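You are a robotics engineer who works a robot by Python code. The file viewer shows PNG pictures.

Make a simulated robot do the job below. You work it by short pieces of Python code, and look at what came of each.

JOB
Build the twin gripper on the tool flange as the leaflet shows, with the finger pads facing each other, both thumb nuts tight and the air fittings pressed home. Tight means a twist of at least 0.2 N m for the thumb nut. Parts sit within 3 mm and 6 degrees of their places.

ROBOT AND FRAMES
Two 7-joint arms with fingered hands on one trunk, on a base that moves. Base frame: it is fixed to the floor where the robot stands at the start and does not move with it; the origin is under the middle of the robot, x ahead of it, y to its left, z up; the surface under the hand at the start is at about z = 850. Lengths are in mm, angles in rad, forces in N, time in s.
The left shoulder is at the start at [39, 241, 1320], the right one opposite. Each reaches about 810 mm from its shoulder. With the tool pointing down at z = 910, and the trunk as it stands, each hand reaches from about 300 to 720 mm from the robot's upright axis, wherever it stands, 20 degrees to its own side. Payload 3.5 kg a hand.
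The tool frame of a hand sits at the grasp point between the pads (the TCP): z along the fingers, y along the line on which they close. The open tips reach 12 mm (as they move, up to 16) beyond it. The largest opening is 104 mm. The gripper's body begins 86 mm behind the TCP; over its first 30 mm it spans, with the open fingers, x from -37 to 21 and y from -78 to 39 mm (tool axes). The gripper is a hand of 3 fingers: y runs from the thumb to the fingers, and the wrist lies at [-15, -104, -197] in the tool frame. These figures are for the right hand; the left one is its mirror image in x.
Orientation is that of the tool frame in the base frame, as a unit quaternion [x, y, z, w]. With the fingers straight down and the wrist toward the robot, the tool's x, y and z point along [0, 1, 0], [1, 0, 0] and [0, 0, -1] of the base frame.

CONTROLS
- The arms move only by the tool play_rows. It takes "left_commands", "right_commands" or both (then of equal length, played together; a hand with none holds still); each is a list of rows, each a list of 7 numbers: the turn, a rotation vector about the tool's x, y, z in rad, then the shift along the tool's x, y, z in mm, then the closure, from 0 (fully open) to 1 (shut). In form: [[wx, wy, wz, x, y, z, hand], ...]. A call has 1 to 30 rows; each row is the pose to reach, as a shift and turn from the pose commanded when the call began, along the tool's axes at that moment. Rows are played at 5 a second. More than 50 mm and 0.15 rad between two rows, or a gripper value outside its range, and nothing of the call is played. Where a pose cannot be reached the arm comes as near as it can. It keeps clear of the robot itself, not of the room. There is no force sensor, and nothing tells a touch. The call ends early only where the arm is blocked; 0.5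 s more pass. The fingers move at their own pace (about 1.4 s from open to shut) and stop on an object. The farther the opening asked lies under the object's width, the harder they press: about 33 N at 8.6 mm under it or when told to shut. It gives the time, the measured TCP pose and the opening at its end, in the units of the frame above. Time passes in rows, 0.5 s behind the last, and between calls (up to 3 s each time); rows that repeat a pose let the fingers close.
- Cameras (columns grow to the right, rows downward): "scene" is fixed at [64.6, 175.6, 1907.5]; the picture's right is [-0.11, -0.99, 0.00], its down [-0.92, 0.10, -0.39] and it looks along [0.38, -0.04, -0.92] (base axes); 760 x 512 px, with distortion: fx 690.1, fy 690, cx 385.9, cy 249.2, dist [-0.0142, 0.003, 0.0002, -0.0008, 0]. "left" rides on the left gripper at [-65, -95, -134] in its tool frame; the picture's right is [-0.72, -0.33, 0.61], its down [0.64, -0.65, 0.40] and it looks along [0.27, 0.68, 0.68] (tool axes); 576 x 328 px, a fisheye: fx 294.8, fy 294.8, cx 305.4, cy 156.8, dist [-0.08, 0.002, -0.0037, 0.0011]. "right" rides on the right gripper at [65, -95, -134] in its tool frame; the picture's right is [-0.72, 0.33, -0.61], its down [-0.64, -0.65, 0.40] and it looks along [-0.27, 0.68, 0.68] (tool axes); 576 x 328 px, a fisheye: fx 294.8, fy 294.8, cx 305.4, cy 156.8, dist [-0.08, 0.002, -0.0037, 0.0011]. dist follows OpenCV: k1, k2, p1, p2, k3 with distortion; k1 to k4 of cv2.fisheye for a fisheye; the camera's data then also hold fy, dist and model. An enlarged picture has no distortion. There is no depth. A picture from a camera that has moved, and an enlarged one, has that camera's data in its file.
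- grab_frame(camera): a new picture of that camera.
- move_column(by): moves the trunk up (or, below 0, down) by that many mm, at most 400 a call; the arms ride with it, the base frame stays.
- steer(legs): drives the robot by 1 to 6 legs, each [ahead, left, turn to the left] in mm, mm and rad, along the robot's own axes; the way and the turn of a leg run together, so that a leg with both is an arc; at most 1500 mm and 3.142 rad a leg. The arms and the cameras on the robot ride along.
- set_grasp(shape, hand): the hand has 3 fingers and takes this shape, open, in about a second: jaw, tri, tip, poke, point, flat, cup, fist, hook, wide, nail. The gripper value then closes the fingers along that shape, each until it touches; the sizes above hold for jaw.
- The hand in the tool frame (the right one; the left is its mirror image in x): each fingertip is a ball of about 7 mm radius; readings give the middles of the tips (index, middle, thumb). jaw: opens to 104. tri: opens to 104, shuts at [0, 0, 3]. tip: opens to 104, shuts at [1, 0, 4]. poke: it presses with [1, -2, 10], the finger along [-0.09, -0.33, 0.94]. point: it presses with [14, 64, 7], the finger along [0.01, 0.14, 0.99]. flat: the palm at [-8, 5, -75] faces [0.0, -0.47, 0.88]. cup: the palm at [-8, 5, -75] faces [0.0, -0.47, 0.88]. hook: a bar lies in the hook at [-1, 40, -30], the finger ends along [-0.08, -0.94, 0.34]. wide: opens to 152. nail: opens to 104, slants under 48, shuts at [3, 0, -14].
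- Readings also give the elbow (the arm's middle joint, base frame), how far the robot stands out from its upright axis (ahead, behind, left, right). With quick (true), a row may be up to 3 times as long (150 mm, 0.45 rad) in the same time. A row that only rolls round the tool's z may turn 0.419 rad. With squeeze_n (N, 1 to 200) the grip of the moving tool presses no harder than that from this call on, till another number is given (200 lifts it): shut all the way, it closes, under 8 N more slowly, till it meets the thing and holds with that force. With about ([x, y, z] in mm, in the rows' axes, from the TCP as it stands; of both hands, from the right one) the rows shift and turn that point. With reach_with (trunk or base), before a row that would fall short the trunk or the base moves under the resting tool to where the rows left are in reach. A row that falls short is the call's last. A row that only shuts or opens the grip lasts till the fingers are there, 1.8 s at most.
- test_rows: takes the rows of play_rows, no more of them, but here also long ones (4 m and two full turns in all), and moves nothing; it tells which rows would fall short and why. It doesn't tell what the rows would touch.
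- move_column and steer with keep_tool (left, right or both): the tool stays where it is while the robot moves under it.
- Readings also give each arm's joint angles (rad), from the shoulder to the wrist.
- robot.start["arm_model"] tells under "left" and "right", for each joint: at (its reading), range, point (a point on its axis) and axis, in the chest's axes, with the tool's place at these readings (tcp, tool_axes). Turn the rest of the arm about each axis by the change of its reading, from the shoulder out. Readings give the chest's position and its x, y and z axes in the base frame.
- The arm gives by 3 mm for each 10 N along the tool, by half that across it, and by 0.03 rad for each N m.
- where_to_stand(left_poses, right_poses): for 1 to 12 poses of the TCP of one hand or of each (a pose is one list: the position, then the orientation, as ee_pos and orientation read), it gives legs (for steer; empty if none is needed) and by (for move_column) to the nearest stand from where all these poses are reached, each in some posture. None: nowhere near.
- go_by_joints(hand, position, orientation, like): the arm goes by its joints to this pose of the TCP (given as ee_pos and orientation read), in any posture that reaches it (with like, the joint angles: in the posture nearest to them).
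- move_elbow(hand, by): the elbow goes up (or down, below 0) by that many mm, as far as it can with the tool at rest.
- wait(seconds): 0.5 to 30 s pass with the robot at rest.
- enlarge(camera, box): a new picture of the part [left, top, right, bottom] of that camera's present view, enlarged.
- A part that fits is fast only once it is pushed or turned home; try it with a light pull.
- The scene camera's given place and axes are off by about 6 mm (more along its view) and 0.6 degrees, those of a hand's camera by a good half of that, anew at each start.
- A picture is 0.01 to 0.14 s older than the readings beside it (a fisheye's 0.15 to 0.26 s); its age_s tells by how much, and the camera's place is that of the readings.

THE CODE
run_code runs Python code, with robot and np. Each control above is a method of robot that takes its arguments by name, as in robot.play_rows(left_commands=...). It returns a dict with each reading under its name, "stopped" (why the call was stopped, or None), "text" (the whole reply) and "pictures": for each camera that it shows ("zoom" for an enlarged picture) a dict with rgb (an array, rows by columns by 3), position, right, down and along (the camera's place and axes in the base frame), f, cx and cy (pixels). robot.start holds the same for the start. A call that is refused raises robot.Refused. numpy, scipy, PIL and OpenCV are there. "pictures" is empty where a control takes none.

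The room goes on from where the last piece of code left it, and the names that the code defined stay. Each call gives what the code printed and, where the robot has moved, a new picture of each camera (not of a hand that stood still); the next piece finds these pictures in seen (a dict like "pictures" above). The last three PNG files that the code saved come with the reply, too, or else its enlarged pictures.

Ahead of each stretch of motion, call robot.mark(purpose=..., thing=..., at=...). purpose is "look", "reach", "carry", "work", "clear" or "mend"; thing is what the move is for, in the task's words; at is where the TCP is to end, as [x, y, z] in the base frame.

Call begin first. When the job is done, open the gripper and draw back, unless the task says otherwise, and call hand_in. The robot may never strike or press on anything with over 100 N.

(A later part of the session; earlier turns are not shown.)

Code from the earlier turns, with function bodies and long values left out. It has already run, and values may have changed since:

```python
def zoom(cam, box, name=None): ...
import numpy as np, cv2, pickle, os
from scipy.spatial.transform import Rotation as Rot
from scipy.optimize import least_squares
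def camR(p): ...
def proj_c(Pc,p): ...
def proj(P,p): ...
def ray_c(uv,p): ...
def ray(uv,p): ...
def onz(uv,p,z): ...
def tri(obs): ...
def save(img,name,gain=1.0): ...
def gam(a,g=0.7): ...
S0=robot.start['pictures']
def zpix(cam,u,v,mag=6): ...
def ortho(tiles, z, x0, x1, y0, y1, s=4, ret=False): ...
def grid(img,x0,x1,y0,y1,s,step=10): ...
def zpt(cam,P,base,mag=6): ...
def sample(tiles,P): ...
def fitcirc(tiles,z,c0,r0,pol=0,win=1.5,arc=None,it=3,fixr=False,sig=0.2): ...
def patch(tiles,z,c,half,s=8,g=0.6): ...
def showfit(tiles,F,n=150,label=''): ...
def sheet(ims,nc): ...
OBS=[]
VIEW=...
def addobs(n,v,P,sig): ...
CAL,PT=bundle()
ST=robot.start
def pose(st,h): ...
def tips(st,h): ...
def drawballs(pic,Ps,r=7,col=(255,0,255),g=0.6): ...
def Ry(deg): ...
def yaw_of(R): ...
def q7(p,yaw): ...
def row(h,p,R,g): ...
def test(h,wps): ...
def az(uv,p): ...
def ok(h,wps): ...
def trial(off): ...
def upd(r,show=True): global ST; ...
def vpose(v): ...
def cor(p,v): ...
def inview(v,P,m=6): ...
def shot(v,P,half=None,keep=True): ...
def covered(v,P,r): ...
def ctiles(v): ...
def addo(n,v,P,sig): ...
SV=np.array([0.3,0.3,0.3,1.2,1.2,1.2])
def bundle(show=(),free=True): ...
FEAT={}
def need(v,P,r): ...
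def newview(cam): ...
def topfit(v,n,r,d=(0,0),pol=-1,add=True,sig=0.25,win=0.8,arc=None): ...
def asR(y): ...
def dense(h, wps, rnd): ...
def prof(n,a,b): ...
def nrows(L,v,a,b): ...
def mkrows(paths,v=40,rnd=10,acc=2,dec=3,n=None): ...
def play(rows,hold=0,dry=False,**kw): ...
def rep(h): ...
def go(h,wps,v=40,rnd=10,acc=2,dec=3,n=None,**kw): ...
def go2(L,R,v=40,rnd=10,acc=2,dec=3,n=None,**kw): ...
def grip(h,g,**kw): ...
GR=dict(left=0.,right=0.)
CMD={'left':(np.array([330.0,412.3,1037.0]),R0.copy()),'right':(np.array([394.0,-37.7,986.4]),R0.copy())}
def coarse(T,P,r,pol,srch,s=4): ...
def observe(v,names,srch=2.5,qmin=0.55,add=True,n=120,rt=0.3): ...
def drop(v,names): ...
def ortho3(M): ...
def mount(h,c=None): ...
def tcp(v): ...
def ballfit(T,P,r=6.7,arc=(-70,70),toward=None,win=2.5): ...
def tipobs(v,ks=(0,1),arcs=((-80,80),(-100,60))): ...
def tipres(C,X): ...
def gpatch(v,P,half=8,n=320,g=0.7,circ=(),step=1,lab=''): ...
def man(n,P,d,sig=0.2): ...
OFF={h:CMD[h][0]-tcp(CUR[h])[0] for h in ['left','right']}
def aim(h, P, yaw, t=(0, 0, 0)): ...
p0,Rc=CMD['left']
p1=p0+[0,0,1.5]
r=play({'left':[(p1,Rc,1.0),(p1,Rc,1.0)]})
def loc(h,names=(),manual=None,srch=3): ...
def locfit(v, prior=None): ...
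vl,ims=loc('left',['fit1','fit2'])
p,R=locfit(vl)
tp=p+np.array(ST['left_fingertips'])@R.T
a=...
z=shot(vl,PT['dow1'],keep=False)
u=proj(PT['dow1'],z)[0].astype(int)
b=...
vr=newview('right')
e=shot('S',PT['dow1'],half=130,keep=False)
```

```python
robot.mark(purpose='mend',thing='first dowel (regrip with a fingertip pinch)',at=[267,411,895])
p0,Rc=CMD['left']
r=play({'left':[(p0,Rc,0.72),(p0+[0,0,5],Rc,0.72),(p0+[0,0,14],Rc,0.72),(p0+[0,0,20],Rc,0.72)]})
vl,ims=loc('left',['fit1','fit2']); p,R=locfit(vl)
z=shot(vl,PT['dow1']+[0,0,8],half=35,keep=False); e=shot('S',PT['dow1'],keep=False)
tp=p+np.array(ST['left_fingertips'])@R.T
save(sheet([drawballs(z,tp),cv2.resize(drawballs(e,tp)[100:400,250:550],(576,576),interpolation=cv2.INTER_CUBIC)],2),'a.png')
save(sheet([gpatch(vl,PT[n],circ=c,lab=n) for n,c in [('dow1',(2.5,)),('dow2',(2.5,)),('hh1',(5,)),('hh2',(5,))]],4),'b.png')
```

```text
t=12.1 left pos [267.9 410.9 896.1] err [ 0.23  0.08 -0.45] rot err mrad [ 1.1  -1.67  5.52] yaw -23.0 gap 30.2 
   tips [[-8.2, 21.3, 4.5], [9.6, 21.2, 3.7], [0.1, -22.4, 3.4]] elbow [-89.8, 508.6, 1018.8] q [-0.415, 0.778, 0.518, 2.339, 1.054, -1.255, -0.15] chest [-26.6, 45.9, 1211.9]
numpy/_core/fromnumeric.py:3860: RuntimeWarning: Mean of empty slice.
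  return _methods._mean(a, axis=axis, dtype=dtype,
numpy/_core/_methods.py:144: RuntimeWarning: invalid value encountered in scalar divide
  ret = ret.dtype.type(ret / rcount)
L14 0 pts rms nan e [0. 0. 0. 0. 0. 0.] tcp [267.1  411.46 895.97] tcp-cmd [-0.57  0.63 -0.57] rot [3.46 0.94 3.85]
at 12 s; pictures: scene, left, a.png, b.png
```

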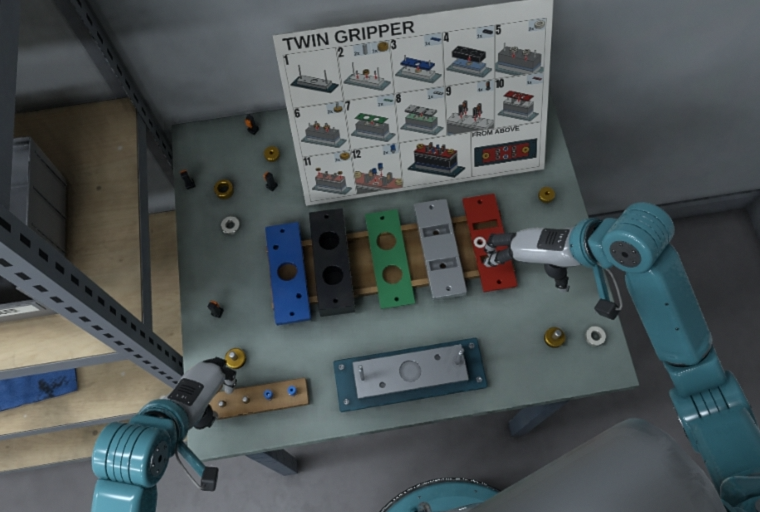

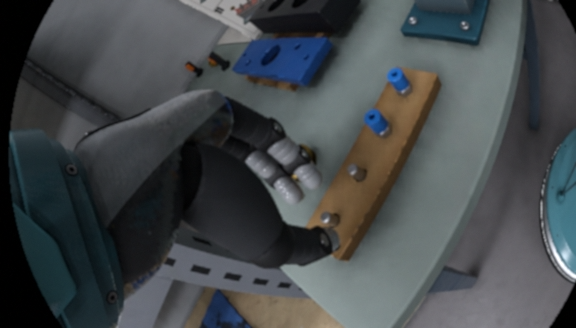

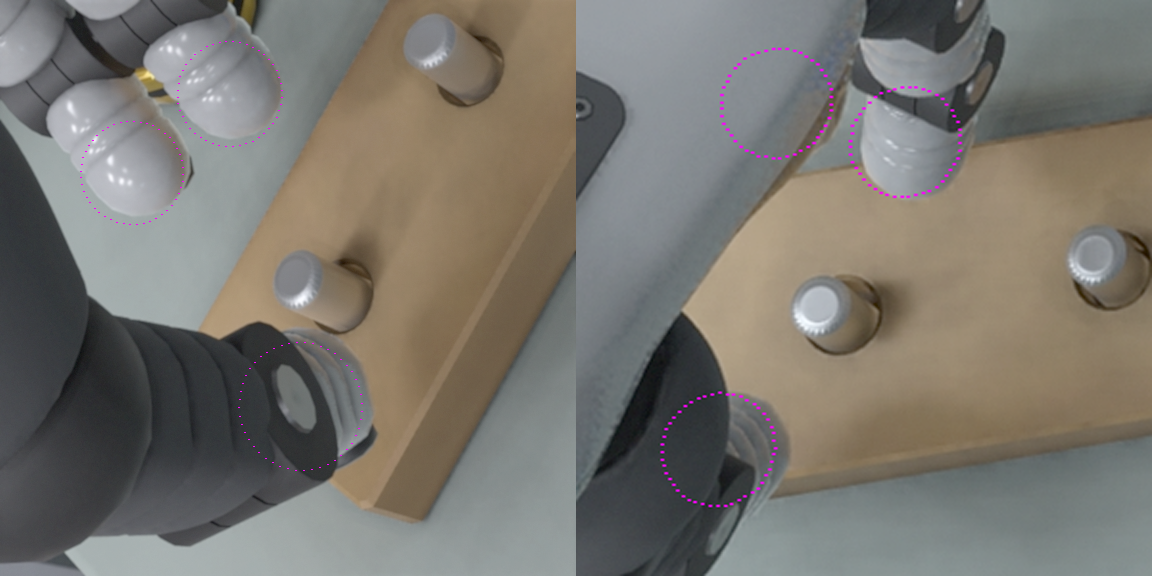

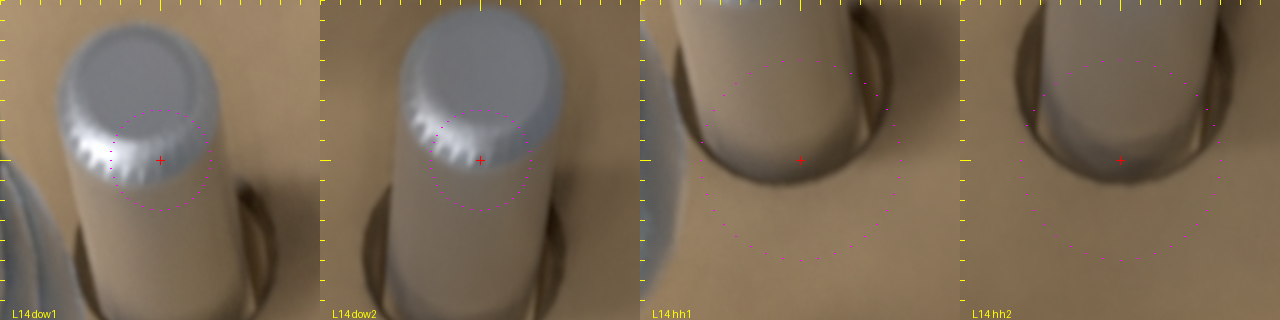

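```python
robot.mark(purpose='reach',thing='first dowel',at=[268,411,877])
upd(robot.set_grasp(shape='tip',hand='left'),False); GR['left']=0; print(ST['left_fingertips'],ST['left_finger_gap'],ST['time'])
p0,Rc=CMD['left']
r=play({'left':[(p0,Rc,0.78),(p0+[0,0,-4],Rc,0.78),(p0+[0,0,-6],Rc,0.78)]},hold=2)
def look(h,P,half=30,names=(),scene=True,fn='a.png',balls=True):
    v,ims=loc(h,names)
    p,R=locfit(v) if any(o[1]==v for o in OBS) else tcp(v)
    tp=p+np.array(ST[h+'_fingertips'])@R.T if balls else np.zeros((1,3))
    z=shot(v,P,half=half); out=[drawballs(z,tp)]
    if scene:
        e=shot('S',P,keep=False); u=np.clip(proj(P,e)[0].astype(int),[150,150],[609,360]); k=150
        out.append(cv2.resize(drawballs(e,tp)[u[1]-k:u[1]+k,u[0]-k:u[0]+k],(576,576),interpolation=cv2.INTER_CUBIC))
    if ims: out.append(sheet(ims,max(1,(len(ims)+3)//4)))
    H=576; o=np.zeros((H,sum(i.shape[1] for i in out),3),np.uint8); x=0
    for i in out: o[:min(H,i.shape[0]),x:x+i.shape[1]]=i[:H]; x+=i.shape[1]
    save(o,fn); return v,p,R
vl,p,R=look('left',PT['dow1']+[0,0,8],35,['fit1','fit2'])
save(sheet([gpatch(vl,PT[n],circ=c,lab=n) for n,c in [('dow1',(2.5,)),('dow2',(2.5,)),('hh1',(5,)),('hh2',(5,))]],4),'b.png')
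```

```text
[[-1.6, 58.2, 3.4], [10.0, -4.3, -43.2], [0.3, -58.3, 2.4]] 93.5 13.0
t=16.6 left pos [267.6 411.4 890. ] err [-0.07  0.58 -0.55] rot err mrad [ 1.1  -1.67  5.52] yaw -23.0 gap 22.6 
   tips [[-0.1, 17.0, 3.7], [8.9, -3.8, -46.9], [0.1, -19.9, 2.4]] elbow [-91.0, 507.5, 1018.1] q [-0.414, 0.773, 0.501, 2.325, 1.042, -1.241, -0.161] chest [-26.6, 45.9, 1211.9]
L15 2 pts rms 0.27 e [-0.49  0.89 -0.64  0.76  0.71  0.28] tcp [267.59 411.28 889.06] tcp-cmd [-0.08  0.46 -1.48] rot [5.43 1.02 4.53]
at 17 s; pictures: scene, left, a.png, b.png
```

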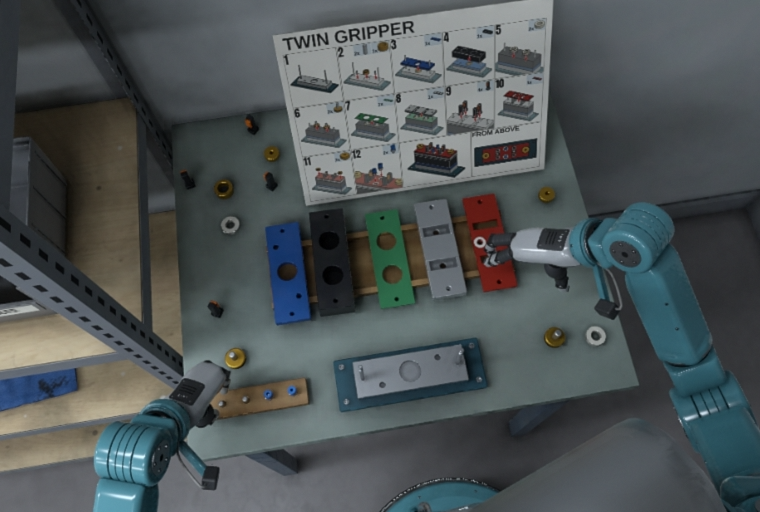

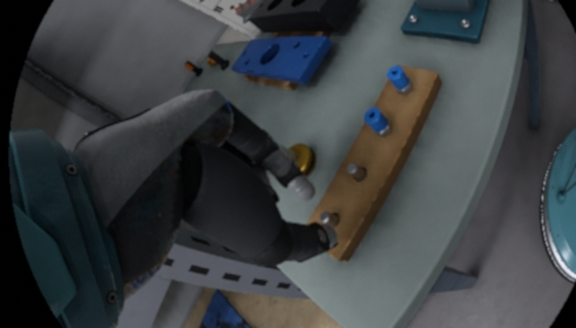

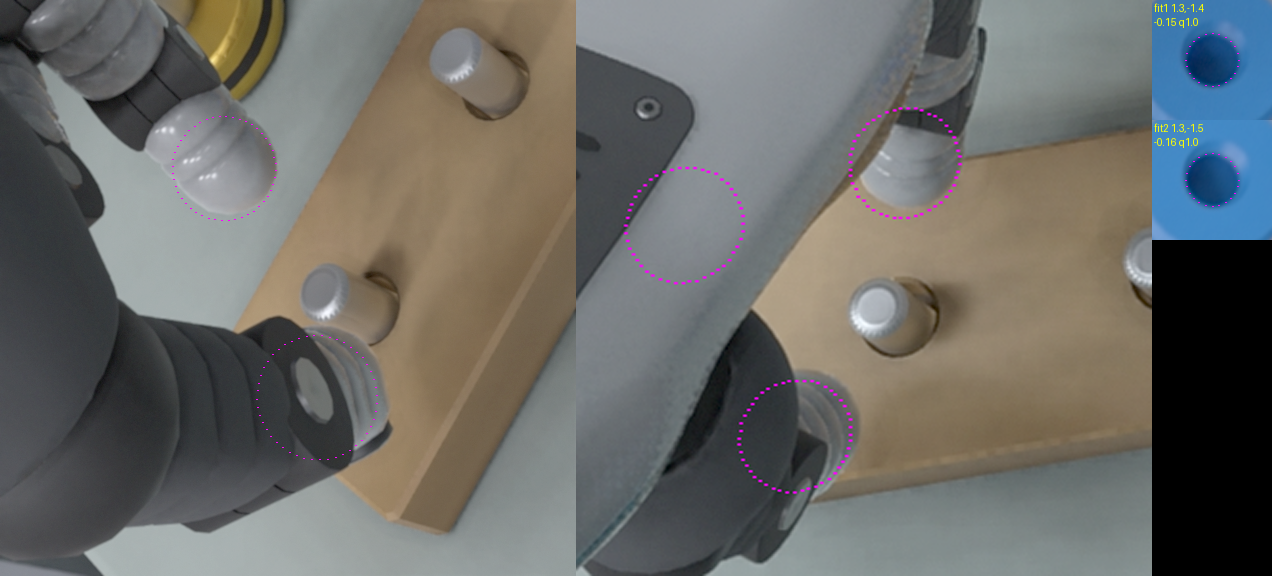

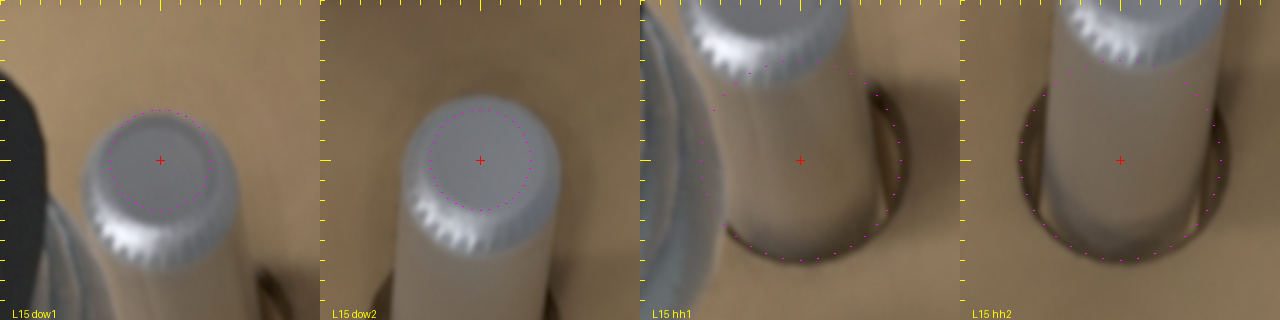

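```python
r=go('left',[([268.2,410.55,876.1],None,0.82)],v=6)
r=play({'left':[(CMD['left'][0],CMD['left'][1],1.0)]},hold=3,squeeze_n=15)
vl,p,R=look('left',PT['dow1'],25,['fit1','fit2'])
```

```text
t=17.7 left pos [268.7 412.2 877.1] err [0.5  1.65 1.  ] rot err mrad [ 1.1  -1.67  5.52] yaw -23.0 gap 19.6 
   tips [[-0.2, 15.7, 4.5], [8.9, -3.8, -46.9], [0.5, -18.0, 3.7]] elbow [-91.9, 501.5, 1015.1] q [-0.419, 0.756, 0.469, 2.299, 1.016, -1.208, -0.185] chest [-26.6, 45.9, 1211.9]
t=19.9 left pos [267.4 408.5 876. ] err [-0.8  -2.05 -0.1 ] rot err mrad [-2.77  0.56  2.75] yaw -23.0 gap 2.8 
   tips [[-2.5, 2.6, 3.9], [8.9, -2.8, -57.4], [-1.5, -5.4, 2.1]] elbow [-93.4, 505.7, 1016.0] q [-0.419, 0.754, 0.466, 2.302, 1.018, -1.208, -0.182] chest [-26.9, 45.3, 1211.9]
L16 2 pts rms 0.30 e [-0.42  1.04 -0.67  0.77  0.66  0.36] tcp [266.99 408.25 875.48] tcp-cmd [-1.21 -2.3  -0.62] rot [2.51 1.81 2.78]
at 20 s; pictures: scene, left, a.png
```

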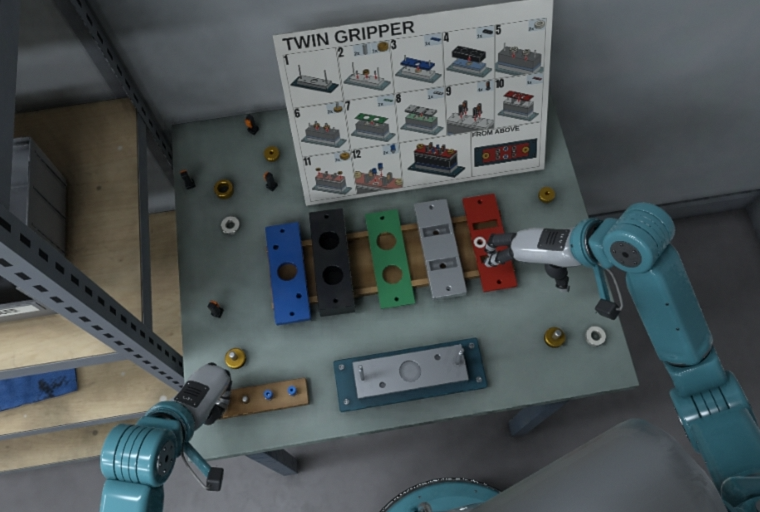

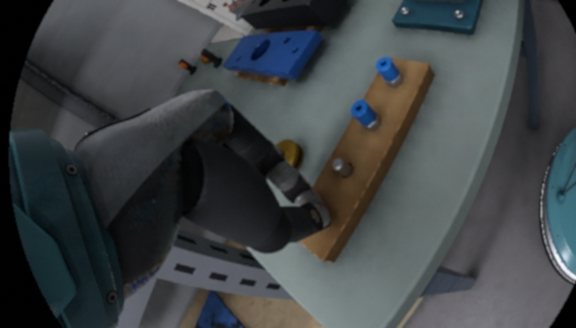

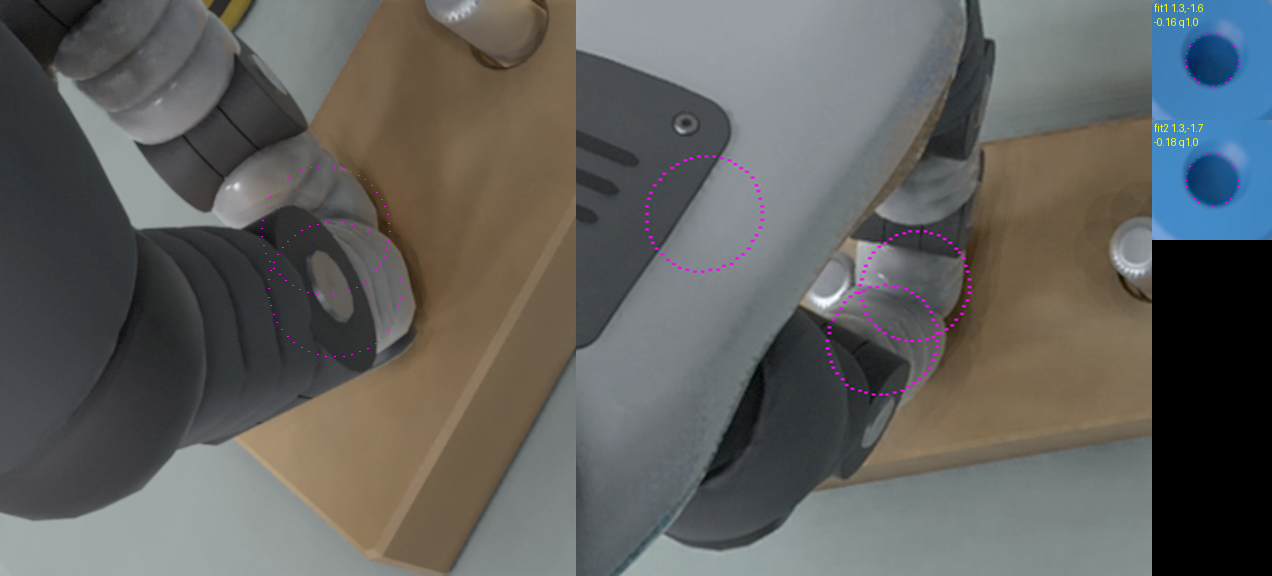

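```python
robot.mark(purpose='mend',thing='first dowel (pinch slipped, regrip lightly)',at=[267,411,892])
p0,Rc=CMD['left']
r=play({'left':[(p0,Rc,0.75),(p0+[0,0,3],Rc,0.75),(p0+[0,0,10],Rc,0.75),(p0+[0,0,16],Rc,0.75),(p0+[0,0,18],Rc,0.75)]})
upd(robot.set_grasp(shape='tri',hand='left'),False); GR['left']=0
p0,Rc=CMD['left']
r=play({'left':[(p0,Rc,0.84),(p0+[0,0,-3],Rc,0.84),(p0+[0,0,-4],Rc,0.84)]},hold=1)
vl,p,R=look('left',PT['dow1']+[0,0,8],30,['fit1','fit2'])
save(sheet([gpatch(vl,PT[n],circ=c,lab=n) for n,c in [('dow1',(2.5,)),('dow2',(2.5,)),('hh1',(5,)),('hh2',(5,))]],4),'b.png')
```

```text
t=22.0 left pos [268.8 410.5 892.6] err [ 0.6  -0.05 -1.5 ] rot err mrad [ 1.1  -1.67  2.75] yaw -23.0 gap 27.0 
   tips [[0.4, 19.8, 4.4], [7.7, -4.2, -47.1], [0.7, -21.5, 3.0]] elbow [-89.6, 507.6, 1021.4] q [-0.414, 0.778, 0.506, 2.33, 1.047, -1.246, -0.152] chest [-26.6, 45.9, 1211.9]
t=25.7 left pos [267.1 410.8 890.9] err [-1.1   0.25  0.8 ] rot err mrad [ 1.1  -1.67  2.75] yaw -23.0 gap 15.4 
   tips [[-9.0, 15.8, 3.3], [9.4, 14.7, 3.7], [0.0, -16.4, 3.1]] elbow [-91.3, 508.4, 1020.7] q [-0.417, 0.773, 0.501, 2.325, 1.042, -1.237, -0.159] chest [-26.6, 45.9, 1211.9]
L17 2 pts rms 0.37 e [-1.11  0.41 -0.82  0.5   1.16 -0.12] tcp [267.42 410.96 888.81] tcp-cmd [-0.78  0.41 -1.29] rot [5.18 0.79 3.49]
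at 26 s; pictures: scene, left, a.png, b.png
```

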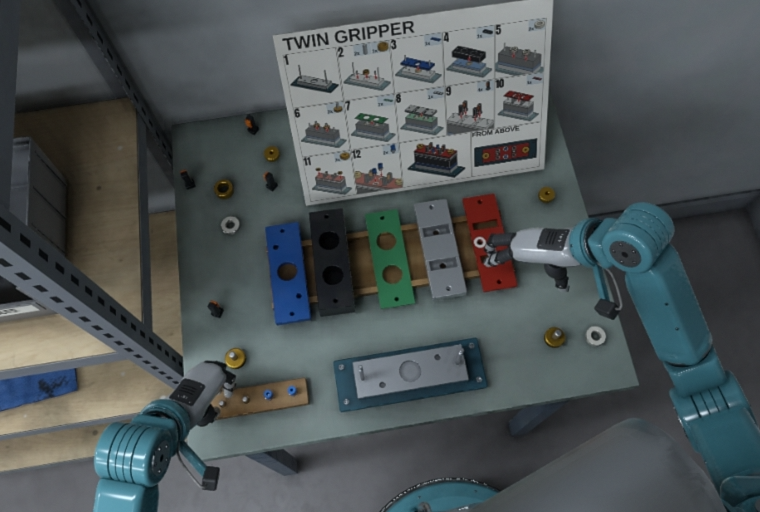

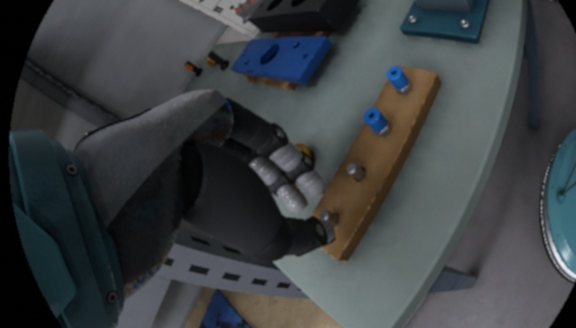

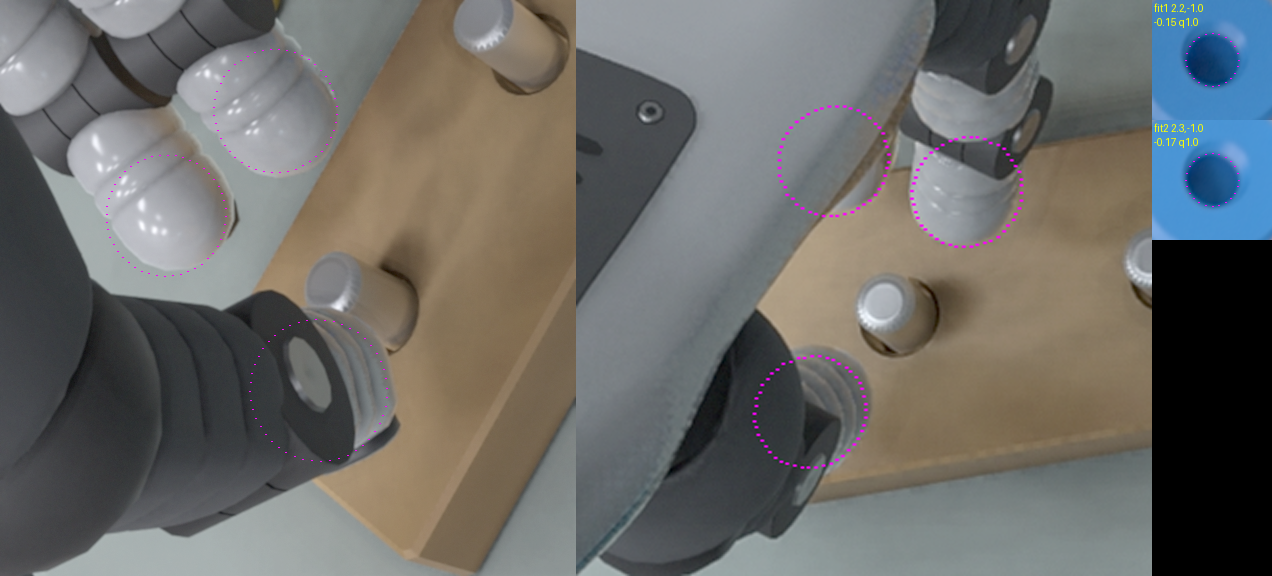

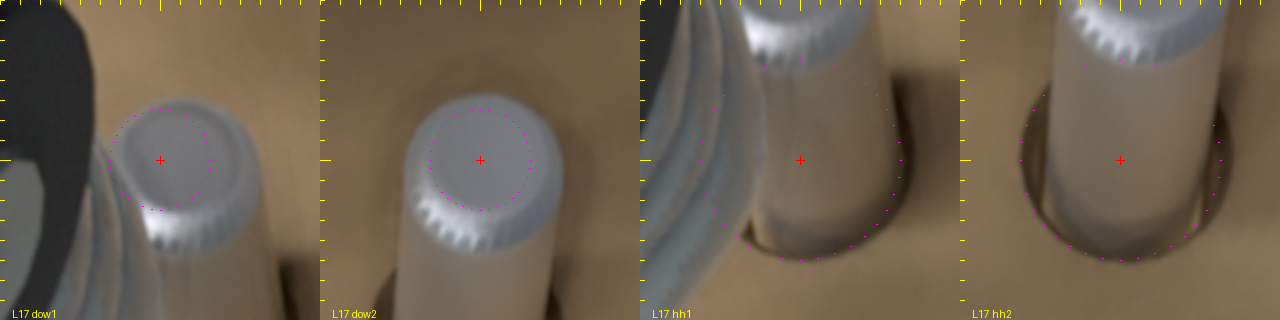

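```python
robot.mark(purpose='reach',thing='first dowel',at=[267,411,876])
r=go('left',[([267.15,410.65,876.7],None,0.84)],v=6)
r=play({'left':[(CMD['left'][0],CMD['left'][1],0.985)]},hold=3,squeeze_n=3)
vl,p,R=look('left',PT['dow1'],25,['fit1','fit2'])
```

```text
t=26.8 left pos [267.2 411.7 876.3] err [ 0.05  1.05 -0.4 ] rot err mrad [ 1.1  -1.67  2.75] yaw -23.0 gap 15.4 
   tips [[-9.0, 15.8, 3.3], [9.4, 14.7, 3.7], [0.0, -16.4, 3.1]] elbow [-93.4, 505.0, 1017.1] q [-0.426, 0.756, 0.476, 2.302, 1.021, -1.206, -0.185] chest [-26.6, 46.0, 1211.9]
t=28.2 left pos [267.  411.4 876.7] err [-0.15  0.75  0.  ] rot err mrad [ 1.1  -1.67  2.75] yaw -23.0 gap 0.0 
   tips [[-8.4, 7.5, 4.4], [8.3, 5.5, 2.6], [0.3, -7.8, 2.7]] elbow [-94.9, 501.2, 1017.5] q [-0.428, 0.754, 0.475, 2.302, 1.019, -1.204, -0.187] chest [-26.7, 45.9, 1211.9]
L18 2 pts rms 0.36 e [-0.27  0.34 -0.13  0.21  0.25  0.05] tcp [266.7  411.54 874.64] tcp-cmd [-0.45  0.89 -2.06] rot [5.1  0.4  4.04]
at 28 s; pictures: scene, left, a.png
```

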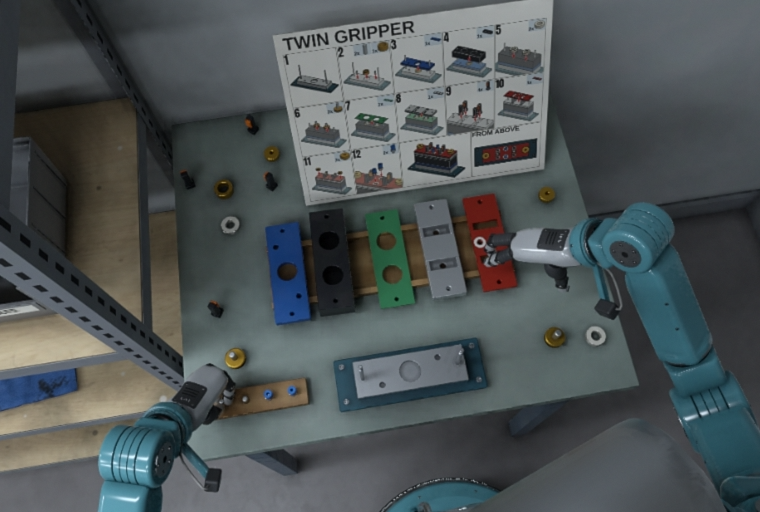

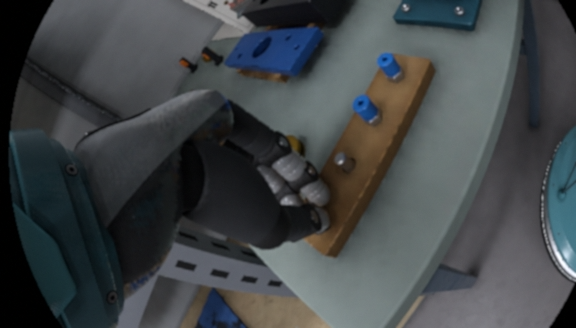

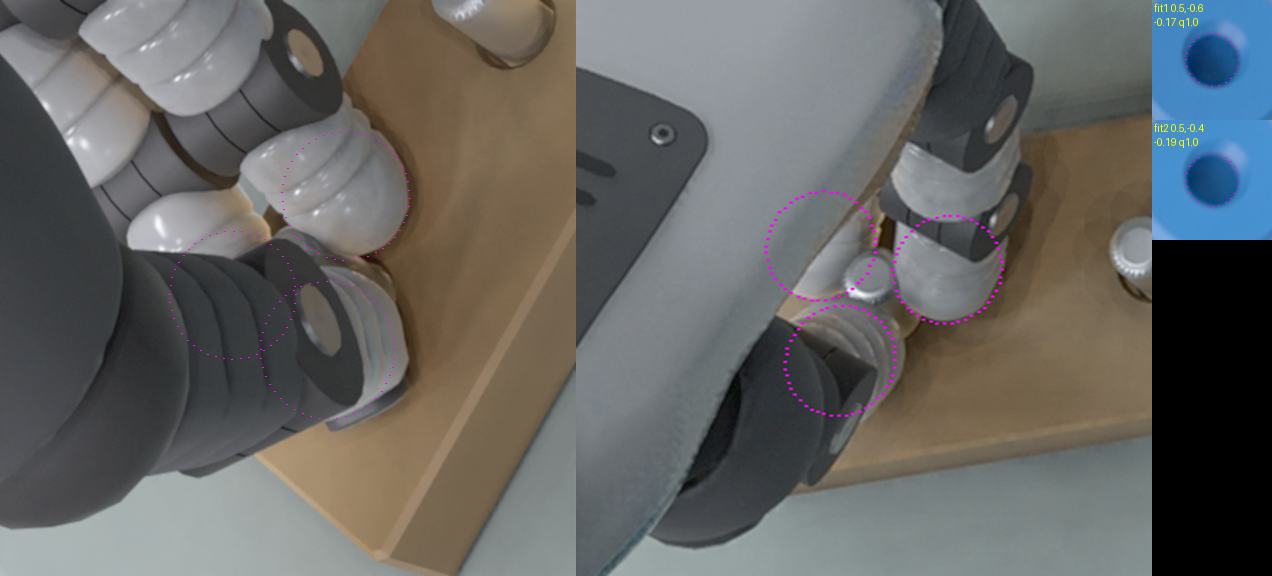

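```python
robot.mark(purpose='carry',thing='first dowel',at=[267,411,905])
p0=CMD['left'][0]
r=go('left',[(p0+[0,0,28],None,None)],v=7,hold=1)
vl,p,R=look('left',PT['dow1']+[0,0,15],30,['fit1','fit2'])
```

```text
t=29.9 left pos [268.7 411.3 902.8] err [ 1.55  0.65 -1.9 ] rot err mrad [ 1.1  -1.67  2.75] yaw -23.0 gap 0.0 
   tips [[-8.4, 7.5, 4.4], [8.3, 5.5, 2.6], [0.3, -7.8, 2.7]] elbow [-87.7, 511.8, 1024.7] q [-0.412, 0.794, 0.534, 2.347, 1.07, -1.267, -0.134] chest [-26.6, 45.9, 1211.9]
L19 2 pts rms 0.18 e [-0.56  0.7  -0.84  0.81  0.91  0.22] tcp [266.58 411.92 903.28] tcp-cmd [-0.57  1.27 -1.42] rot [4.38 1.6  2.39]
at 30 s; pictures: scene, left, a.png
```

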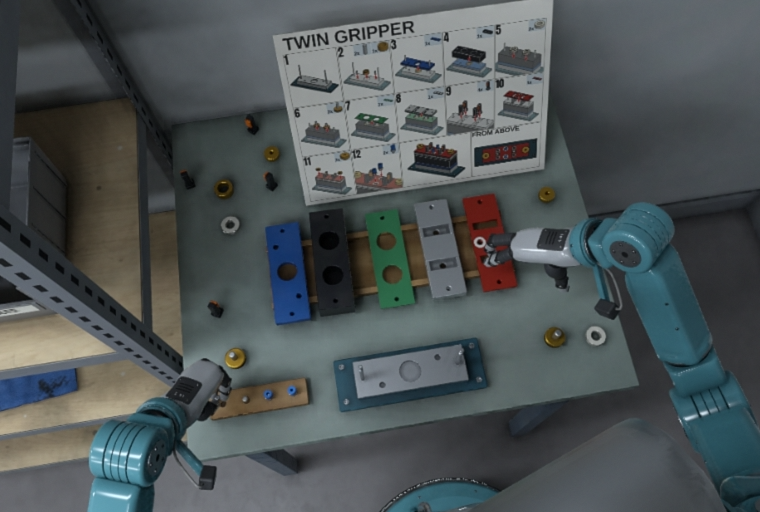

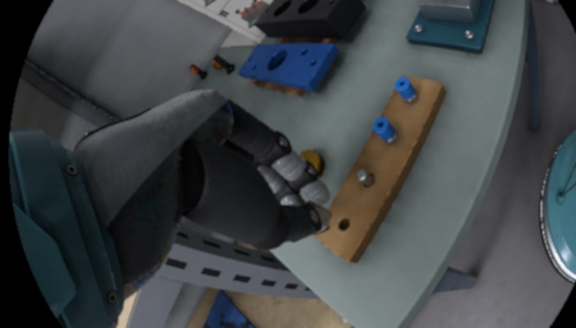

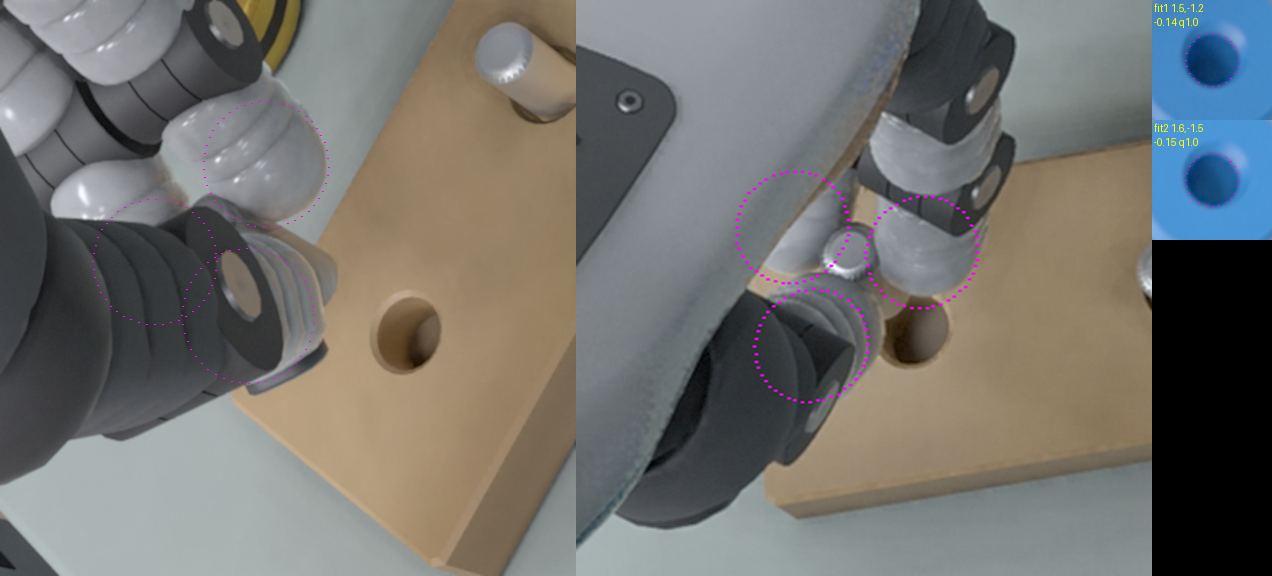

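```python
def Rp(yaw,pitch=0,roll=0):
    # pitch>0: fingers lean toward the tool's +y (ahead)
    return Ry(yaw)@Rot.from_euler('xy',[-pitch,roll],degrees=True).as_matrix()
def campic(h,p,R):
    mp,mr=mount(h); q=dict(S0[h]); q['position']=np.array(p)+R@mp; q['right'],q['down'],q['along']=(R@mr).T; return q
print(Rp(0,15)[:,2])
pts=np.array([[283,121,876],[283,121,990],[279,195,876],[279,195,990],[287,49,876],[287,49,990],[267,166,876]])
for yaw,pit in [(90,10),(90,20),(85,20),(95,15)]:
    R=Rp(yaw,pit); p=np.array([355,-140,1070])-R@mount('right')[0]
    print(yaw,pit,p,proj(pts,campic('right',p,R)).round().tolist(), robot.test_rows(right_commands=[row('right',p,R,0)])['text'].split('\n')[0])
# FK
AM=robot.start['arm_model']
def fk(h,q,st=None):
    st=st or ST; m=AM[h]; T=np.eye(4); pts=[]
    for i in range(7):
        pt=np.array(m['point'][i]); pts.append((T@np.r_[pt,1])[:3])
        Rj=Rot.from_rotvec(np.array(m['axis'][i])*(q[i]-m['at'][i])).as_matrix(); A=np.eye(4); A[:3,:3]=Rj; A[:3,3]=pt-Rj@pt; T=T@A
    C=ortho3(np.array(st['chest axes']).T); c=np.array(st['chest position'])
    p=(T@np.r_[m['tcp'],1])[:3]; R=T[:3,:3]@ortho3(np.array(m['tool_axes']).T)
    return c+C@p,C@R,c+np.array(pts)@C.T
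p,R,J=fk('left',ST['left_joint angles']); print(p,ST['left_ee_pos'],J)
q=np.array(ST['left_joint angles']); q[3]=2.513; J=fk('left',q)[2]; print('min dist',np.linalg.norm(J[5]-J[1]))
q[3]=0.2; J=fk('left',q)[2]; print('max dist',np.linalg.norm(J[5]-J[1]))
w=[([330,300,925],-35),([345,200,925],-35),([335,110,920],-30),([299,78,905],-23),([299,78,888],-23)]
go('left',w,dry=True)
w=[([275,330,950],-60),([268,230,992],-72),([265,167,992],-65),([265,167,930],-55),([265,167,888],-50)]
go('left',w,dry=True)
```

```text
[ 0.26  0.   -0.97]
90 10 [425.05 -19.01 952.28] [[193.0, 69.0], [252.0, -11.0], [221.0, 49.0], [274.0, -16.0], [157.0, 99.0], [219.0, -0.0], [203.0, 49.0]] every row is in reach
90 20 [425.05  -0.41 975.08] [[160.0, 108.0], [218.0, 26.0], [186.0, 87.0], [239.0, 20.0], [126.0, 139.0], [185.0, 37.0], [170.0, 88.0]] every row is in reach
85 20 [436.94  -7.04 975.08] [[144.0, 98.0], [199.0, 13.0], [169.0, 75.0], [220.0, 6.0], [111.0, 131.0], [166.0, 25.0], [153.0, 77.0]] every row is in reach
95 15 [413.38  -3.61 963.27] [[193.0, 100.0], [254.0, 21.0], [221.0, 80.0], [276.0, 16.0], [156.0, 128.0], [220.0, 30.0], [204.0, 80.0]] every row is in reach
[267.93 411.59 904.28] [268.7, 411.3, 902.8] [[  -6.77  219.4  1209.44]
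 [  -6.78  286.4  1209.45]
 [ -39.09  350.97 1154.92]
 [ -88.03  511.74 1023.93]
 [   4.46  511.74 1038.57]
 [ 176.92  465.38 1101.48]
 [ 207.55  452.69 1057.59]]
min dist 235.0324852775261
max dist 582.9089640346466
13 rows: every row is in reach
15 rows: every row is in reach
at 30 s; pictures: scene
```

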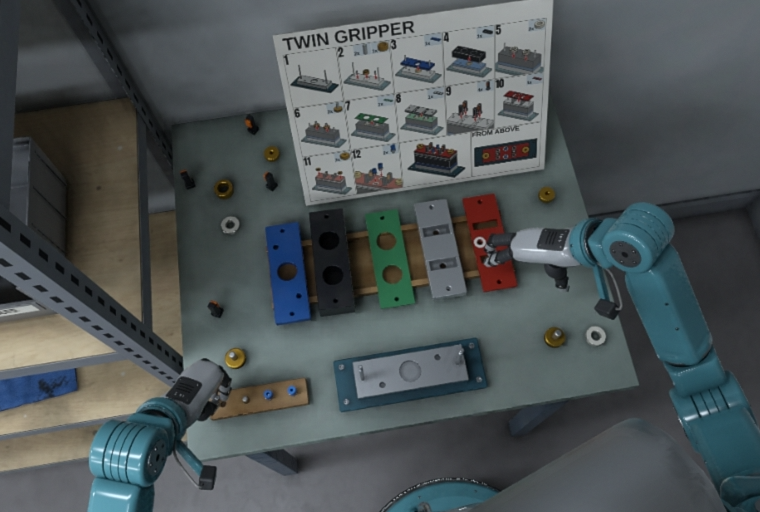

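```python
Rpark=Rp(97,22); Ppark=np.array([360,-175,1085])-Rpark@mount('right')[0]; print(Ppark,proj(pts,campic('right',Ppark,Rpark)).round().tolist())
OFF['left']=np.array([0.6,-0.7,1.4])
tg=aim('left',PT['fdR']+[0,0,31],-23,(0,1.5,0)); print(tg)
robot.mark(purpose='carry',thing='first dowel',at=list(map(float,tg-[0,0,17])))
r=go2([([285,385,935],-25),([330,290,945],-32),([340,190,945],-32),([325,110,935],-25),(tg+[0,0,12],-23),(tg,-23)],[(Ppark,Rpark,0.5)],v=32,rnd=18,hold=1)
FEAT['fdR']['r']=4.46
vr,ims=loc('right',['fC','fdL','fdR','gN','kN','rsN','gsN','studR'],srch=4)
vl,ims2=loc('left',['fC','fdL','fdR','gN','gF','rsN','gsN','rwL','rwR','studR'],srch=4)
save(sheet(ims+ims2,9),'a.png')
a=shot(vr,PT['fdR']+[0,0,12]); b=shot(vl,PT['fdR']+[0,0,12]); c=shot('S',PT['fdR']+[0,0,12],keep=False)
save(sheet([gam(a['rgb']),gam(b['rgb']),gam(c['rgb'])[:,92:668]],3),'b.png')
```

```text
[412.12 -24.71 995.01] [[183.0, 129.0], [237.0, 59.0], [207.0, 112.0], [256.0, 53.0], [152.0, 152.0], [209.0, 68.0], [192.0, 111.0]]
[298.33  77.47 908.51]
t=33.3 left pos [298.1  78.  906.2] err [-0.23  0.53 -2.31] rot err mrad [-0.56 -2.77 -1.69] yaw -23.0 gap 0.0 
   tips [[-8.4, 7.5, 4.4], [8.3, 5.5, 2.6], [0.3, -7.8, 2.7]] elbow [128.4, 352.8, 947.0] q [0.545, 0.288, -0.916, 2.327, 0.164, -1.785, 0.674] chest [-26.8, 45.5, 1211.2]
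t=33.3 right pos [412.9 -24.4 995.7] err [0.78 0.31 0.69] rot err mrad [ 0.81  3.06 -1.34] yaw 97.0 gap 52.1 
   tips [[6.0, 32.2, 4.4], [-11.3, 34.8, 4.1], [-0.3, -35.0, 3.5]] elbow [208.4, -253.8, 1006.0] q [0.846, 0.225, -0.271, 1.524, 1.443, -1.726, -0.969] chest [-26.8, 45.5, 1211.2]
at 33 s; pictures: scene, right, left, a.png, b.png
```

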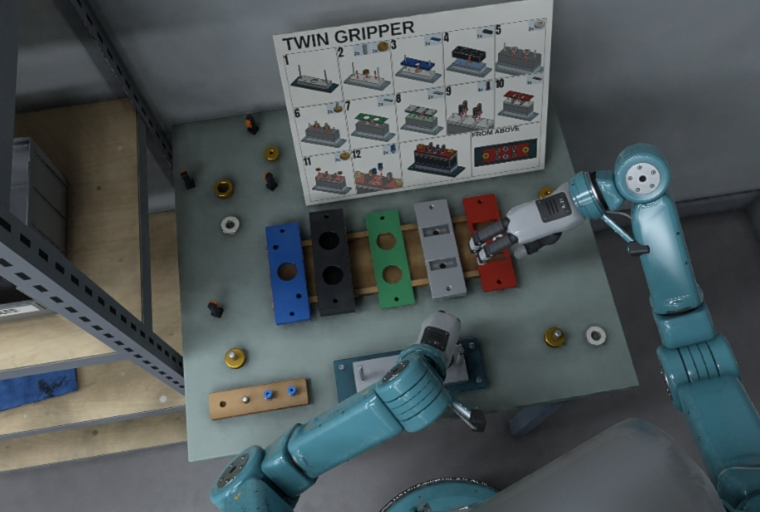

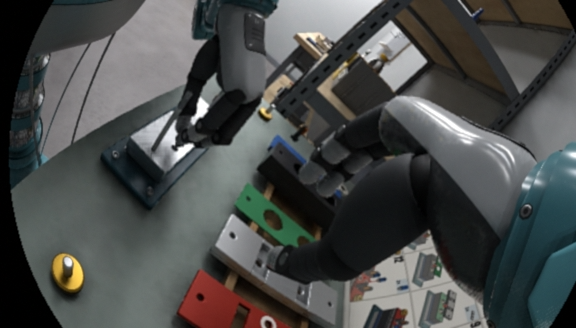

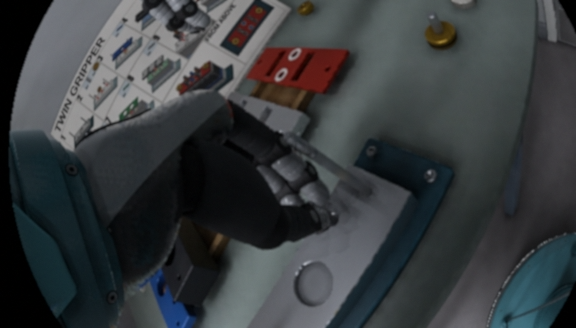

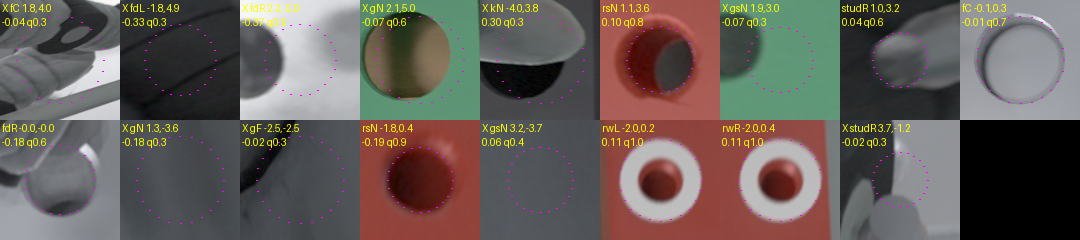

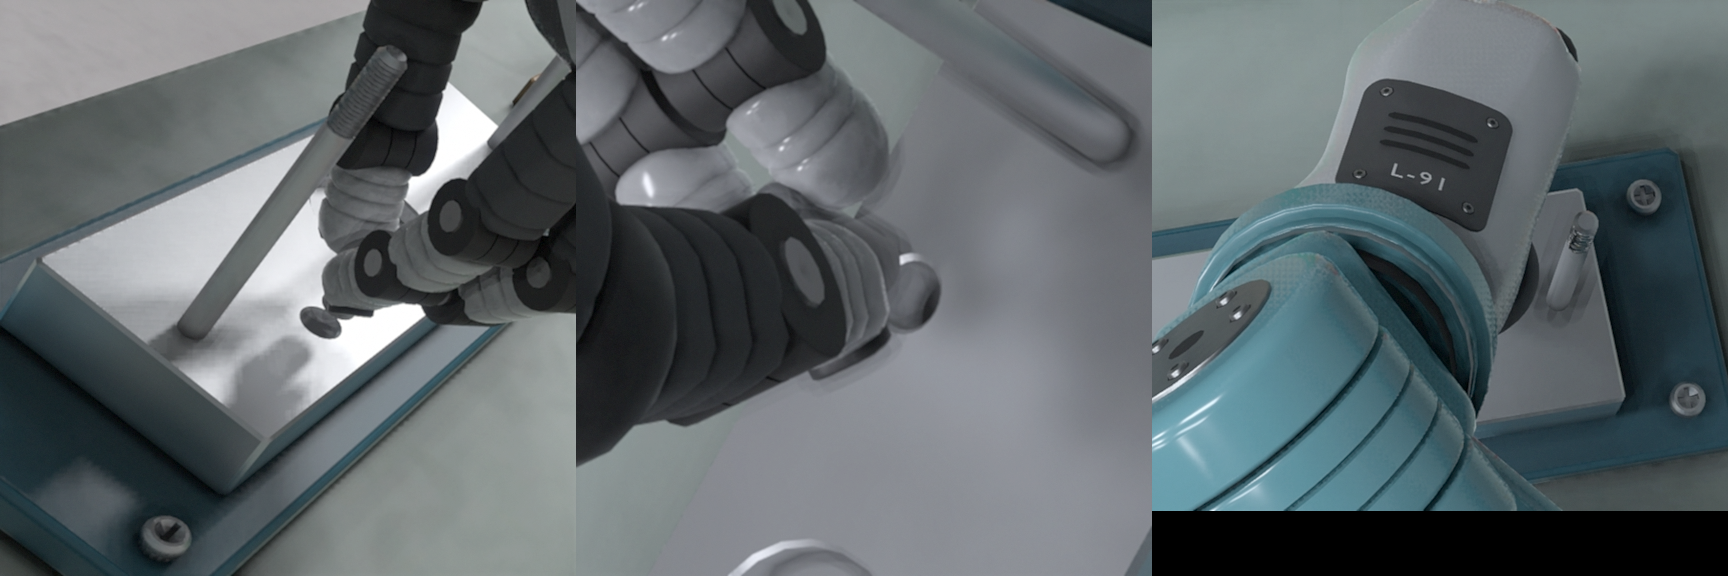

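```python
drop(vr,['rsN','studR']); drop(vl,['rsN'])
for v in ['L10','L11','L12','L14']: OBS[:]=[o for o in OBS if o[1]!=v]
FEAT['ysN']=dict(r=3.6,pol=1)
ims=observe(vr,['gN','gsN','fdR','rwL','rsN','ysN'],srch=8,qmin=0.4,rt=0.45)
save(sheet(ims,6),'a.png')
print([(o[0],o[1]) for o in OBS if o[1] in (vr,vl)])
locfit(vr); locfit(vl)
fc=[[307.5,38,875.7],[253.5,35.5,875.7]]
ax=np.array([PT['fdL']-PT['fdR']])[0]; print(np.degrees(np.arctan2(ax[1],ax[0])),np.linalg.norm(ax))
save(sheet([gpatch(v,np.array(P),half=12,n=300,step=2) for P in [[314,37.5,875.7],[260.5,35,875.7],[286.7,48.7,875.7],PT['studR']] for v in ['S',vr,vl]],6),'b.png')
```

```text
[('fC', 'L21'), ('fdR', 'L21'), ('rwL', 'L21'), ('rwR', 'L21'), ('gN', 'R20'), ('gsN', 'R20'), ('fdR', 'R20'), ('rsN', 'R20'), ('ysN', 'R20')]
R20 5 pts rms 1.06 e [-0.34 -2.06 -1.9  -1.9  -1.98  4.08] tcp [412.43 -25.6  992.88] tcp-cmd [ 0.31 -0.9  -2.13] rot [-1.91  2.19 -0.97]
L21 4 pts rms 0.53 e [-0.24 -0.19  0.03 -1.49 -2.32  1.9 ] tcp [297.03  77.65 905.91] tcp-cmd [-1.3   0.18 -2.6 ] rot [-2.35 -1.11 -0.12]
110.21344160623701 94.19449078805785
at 33 s; pictures: a.png, b.png
```

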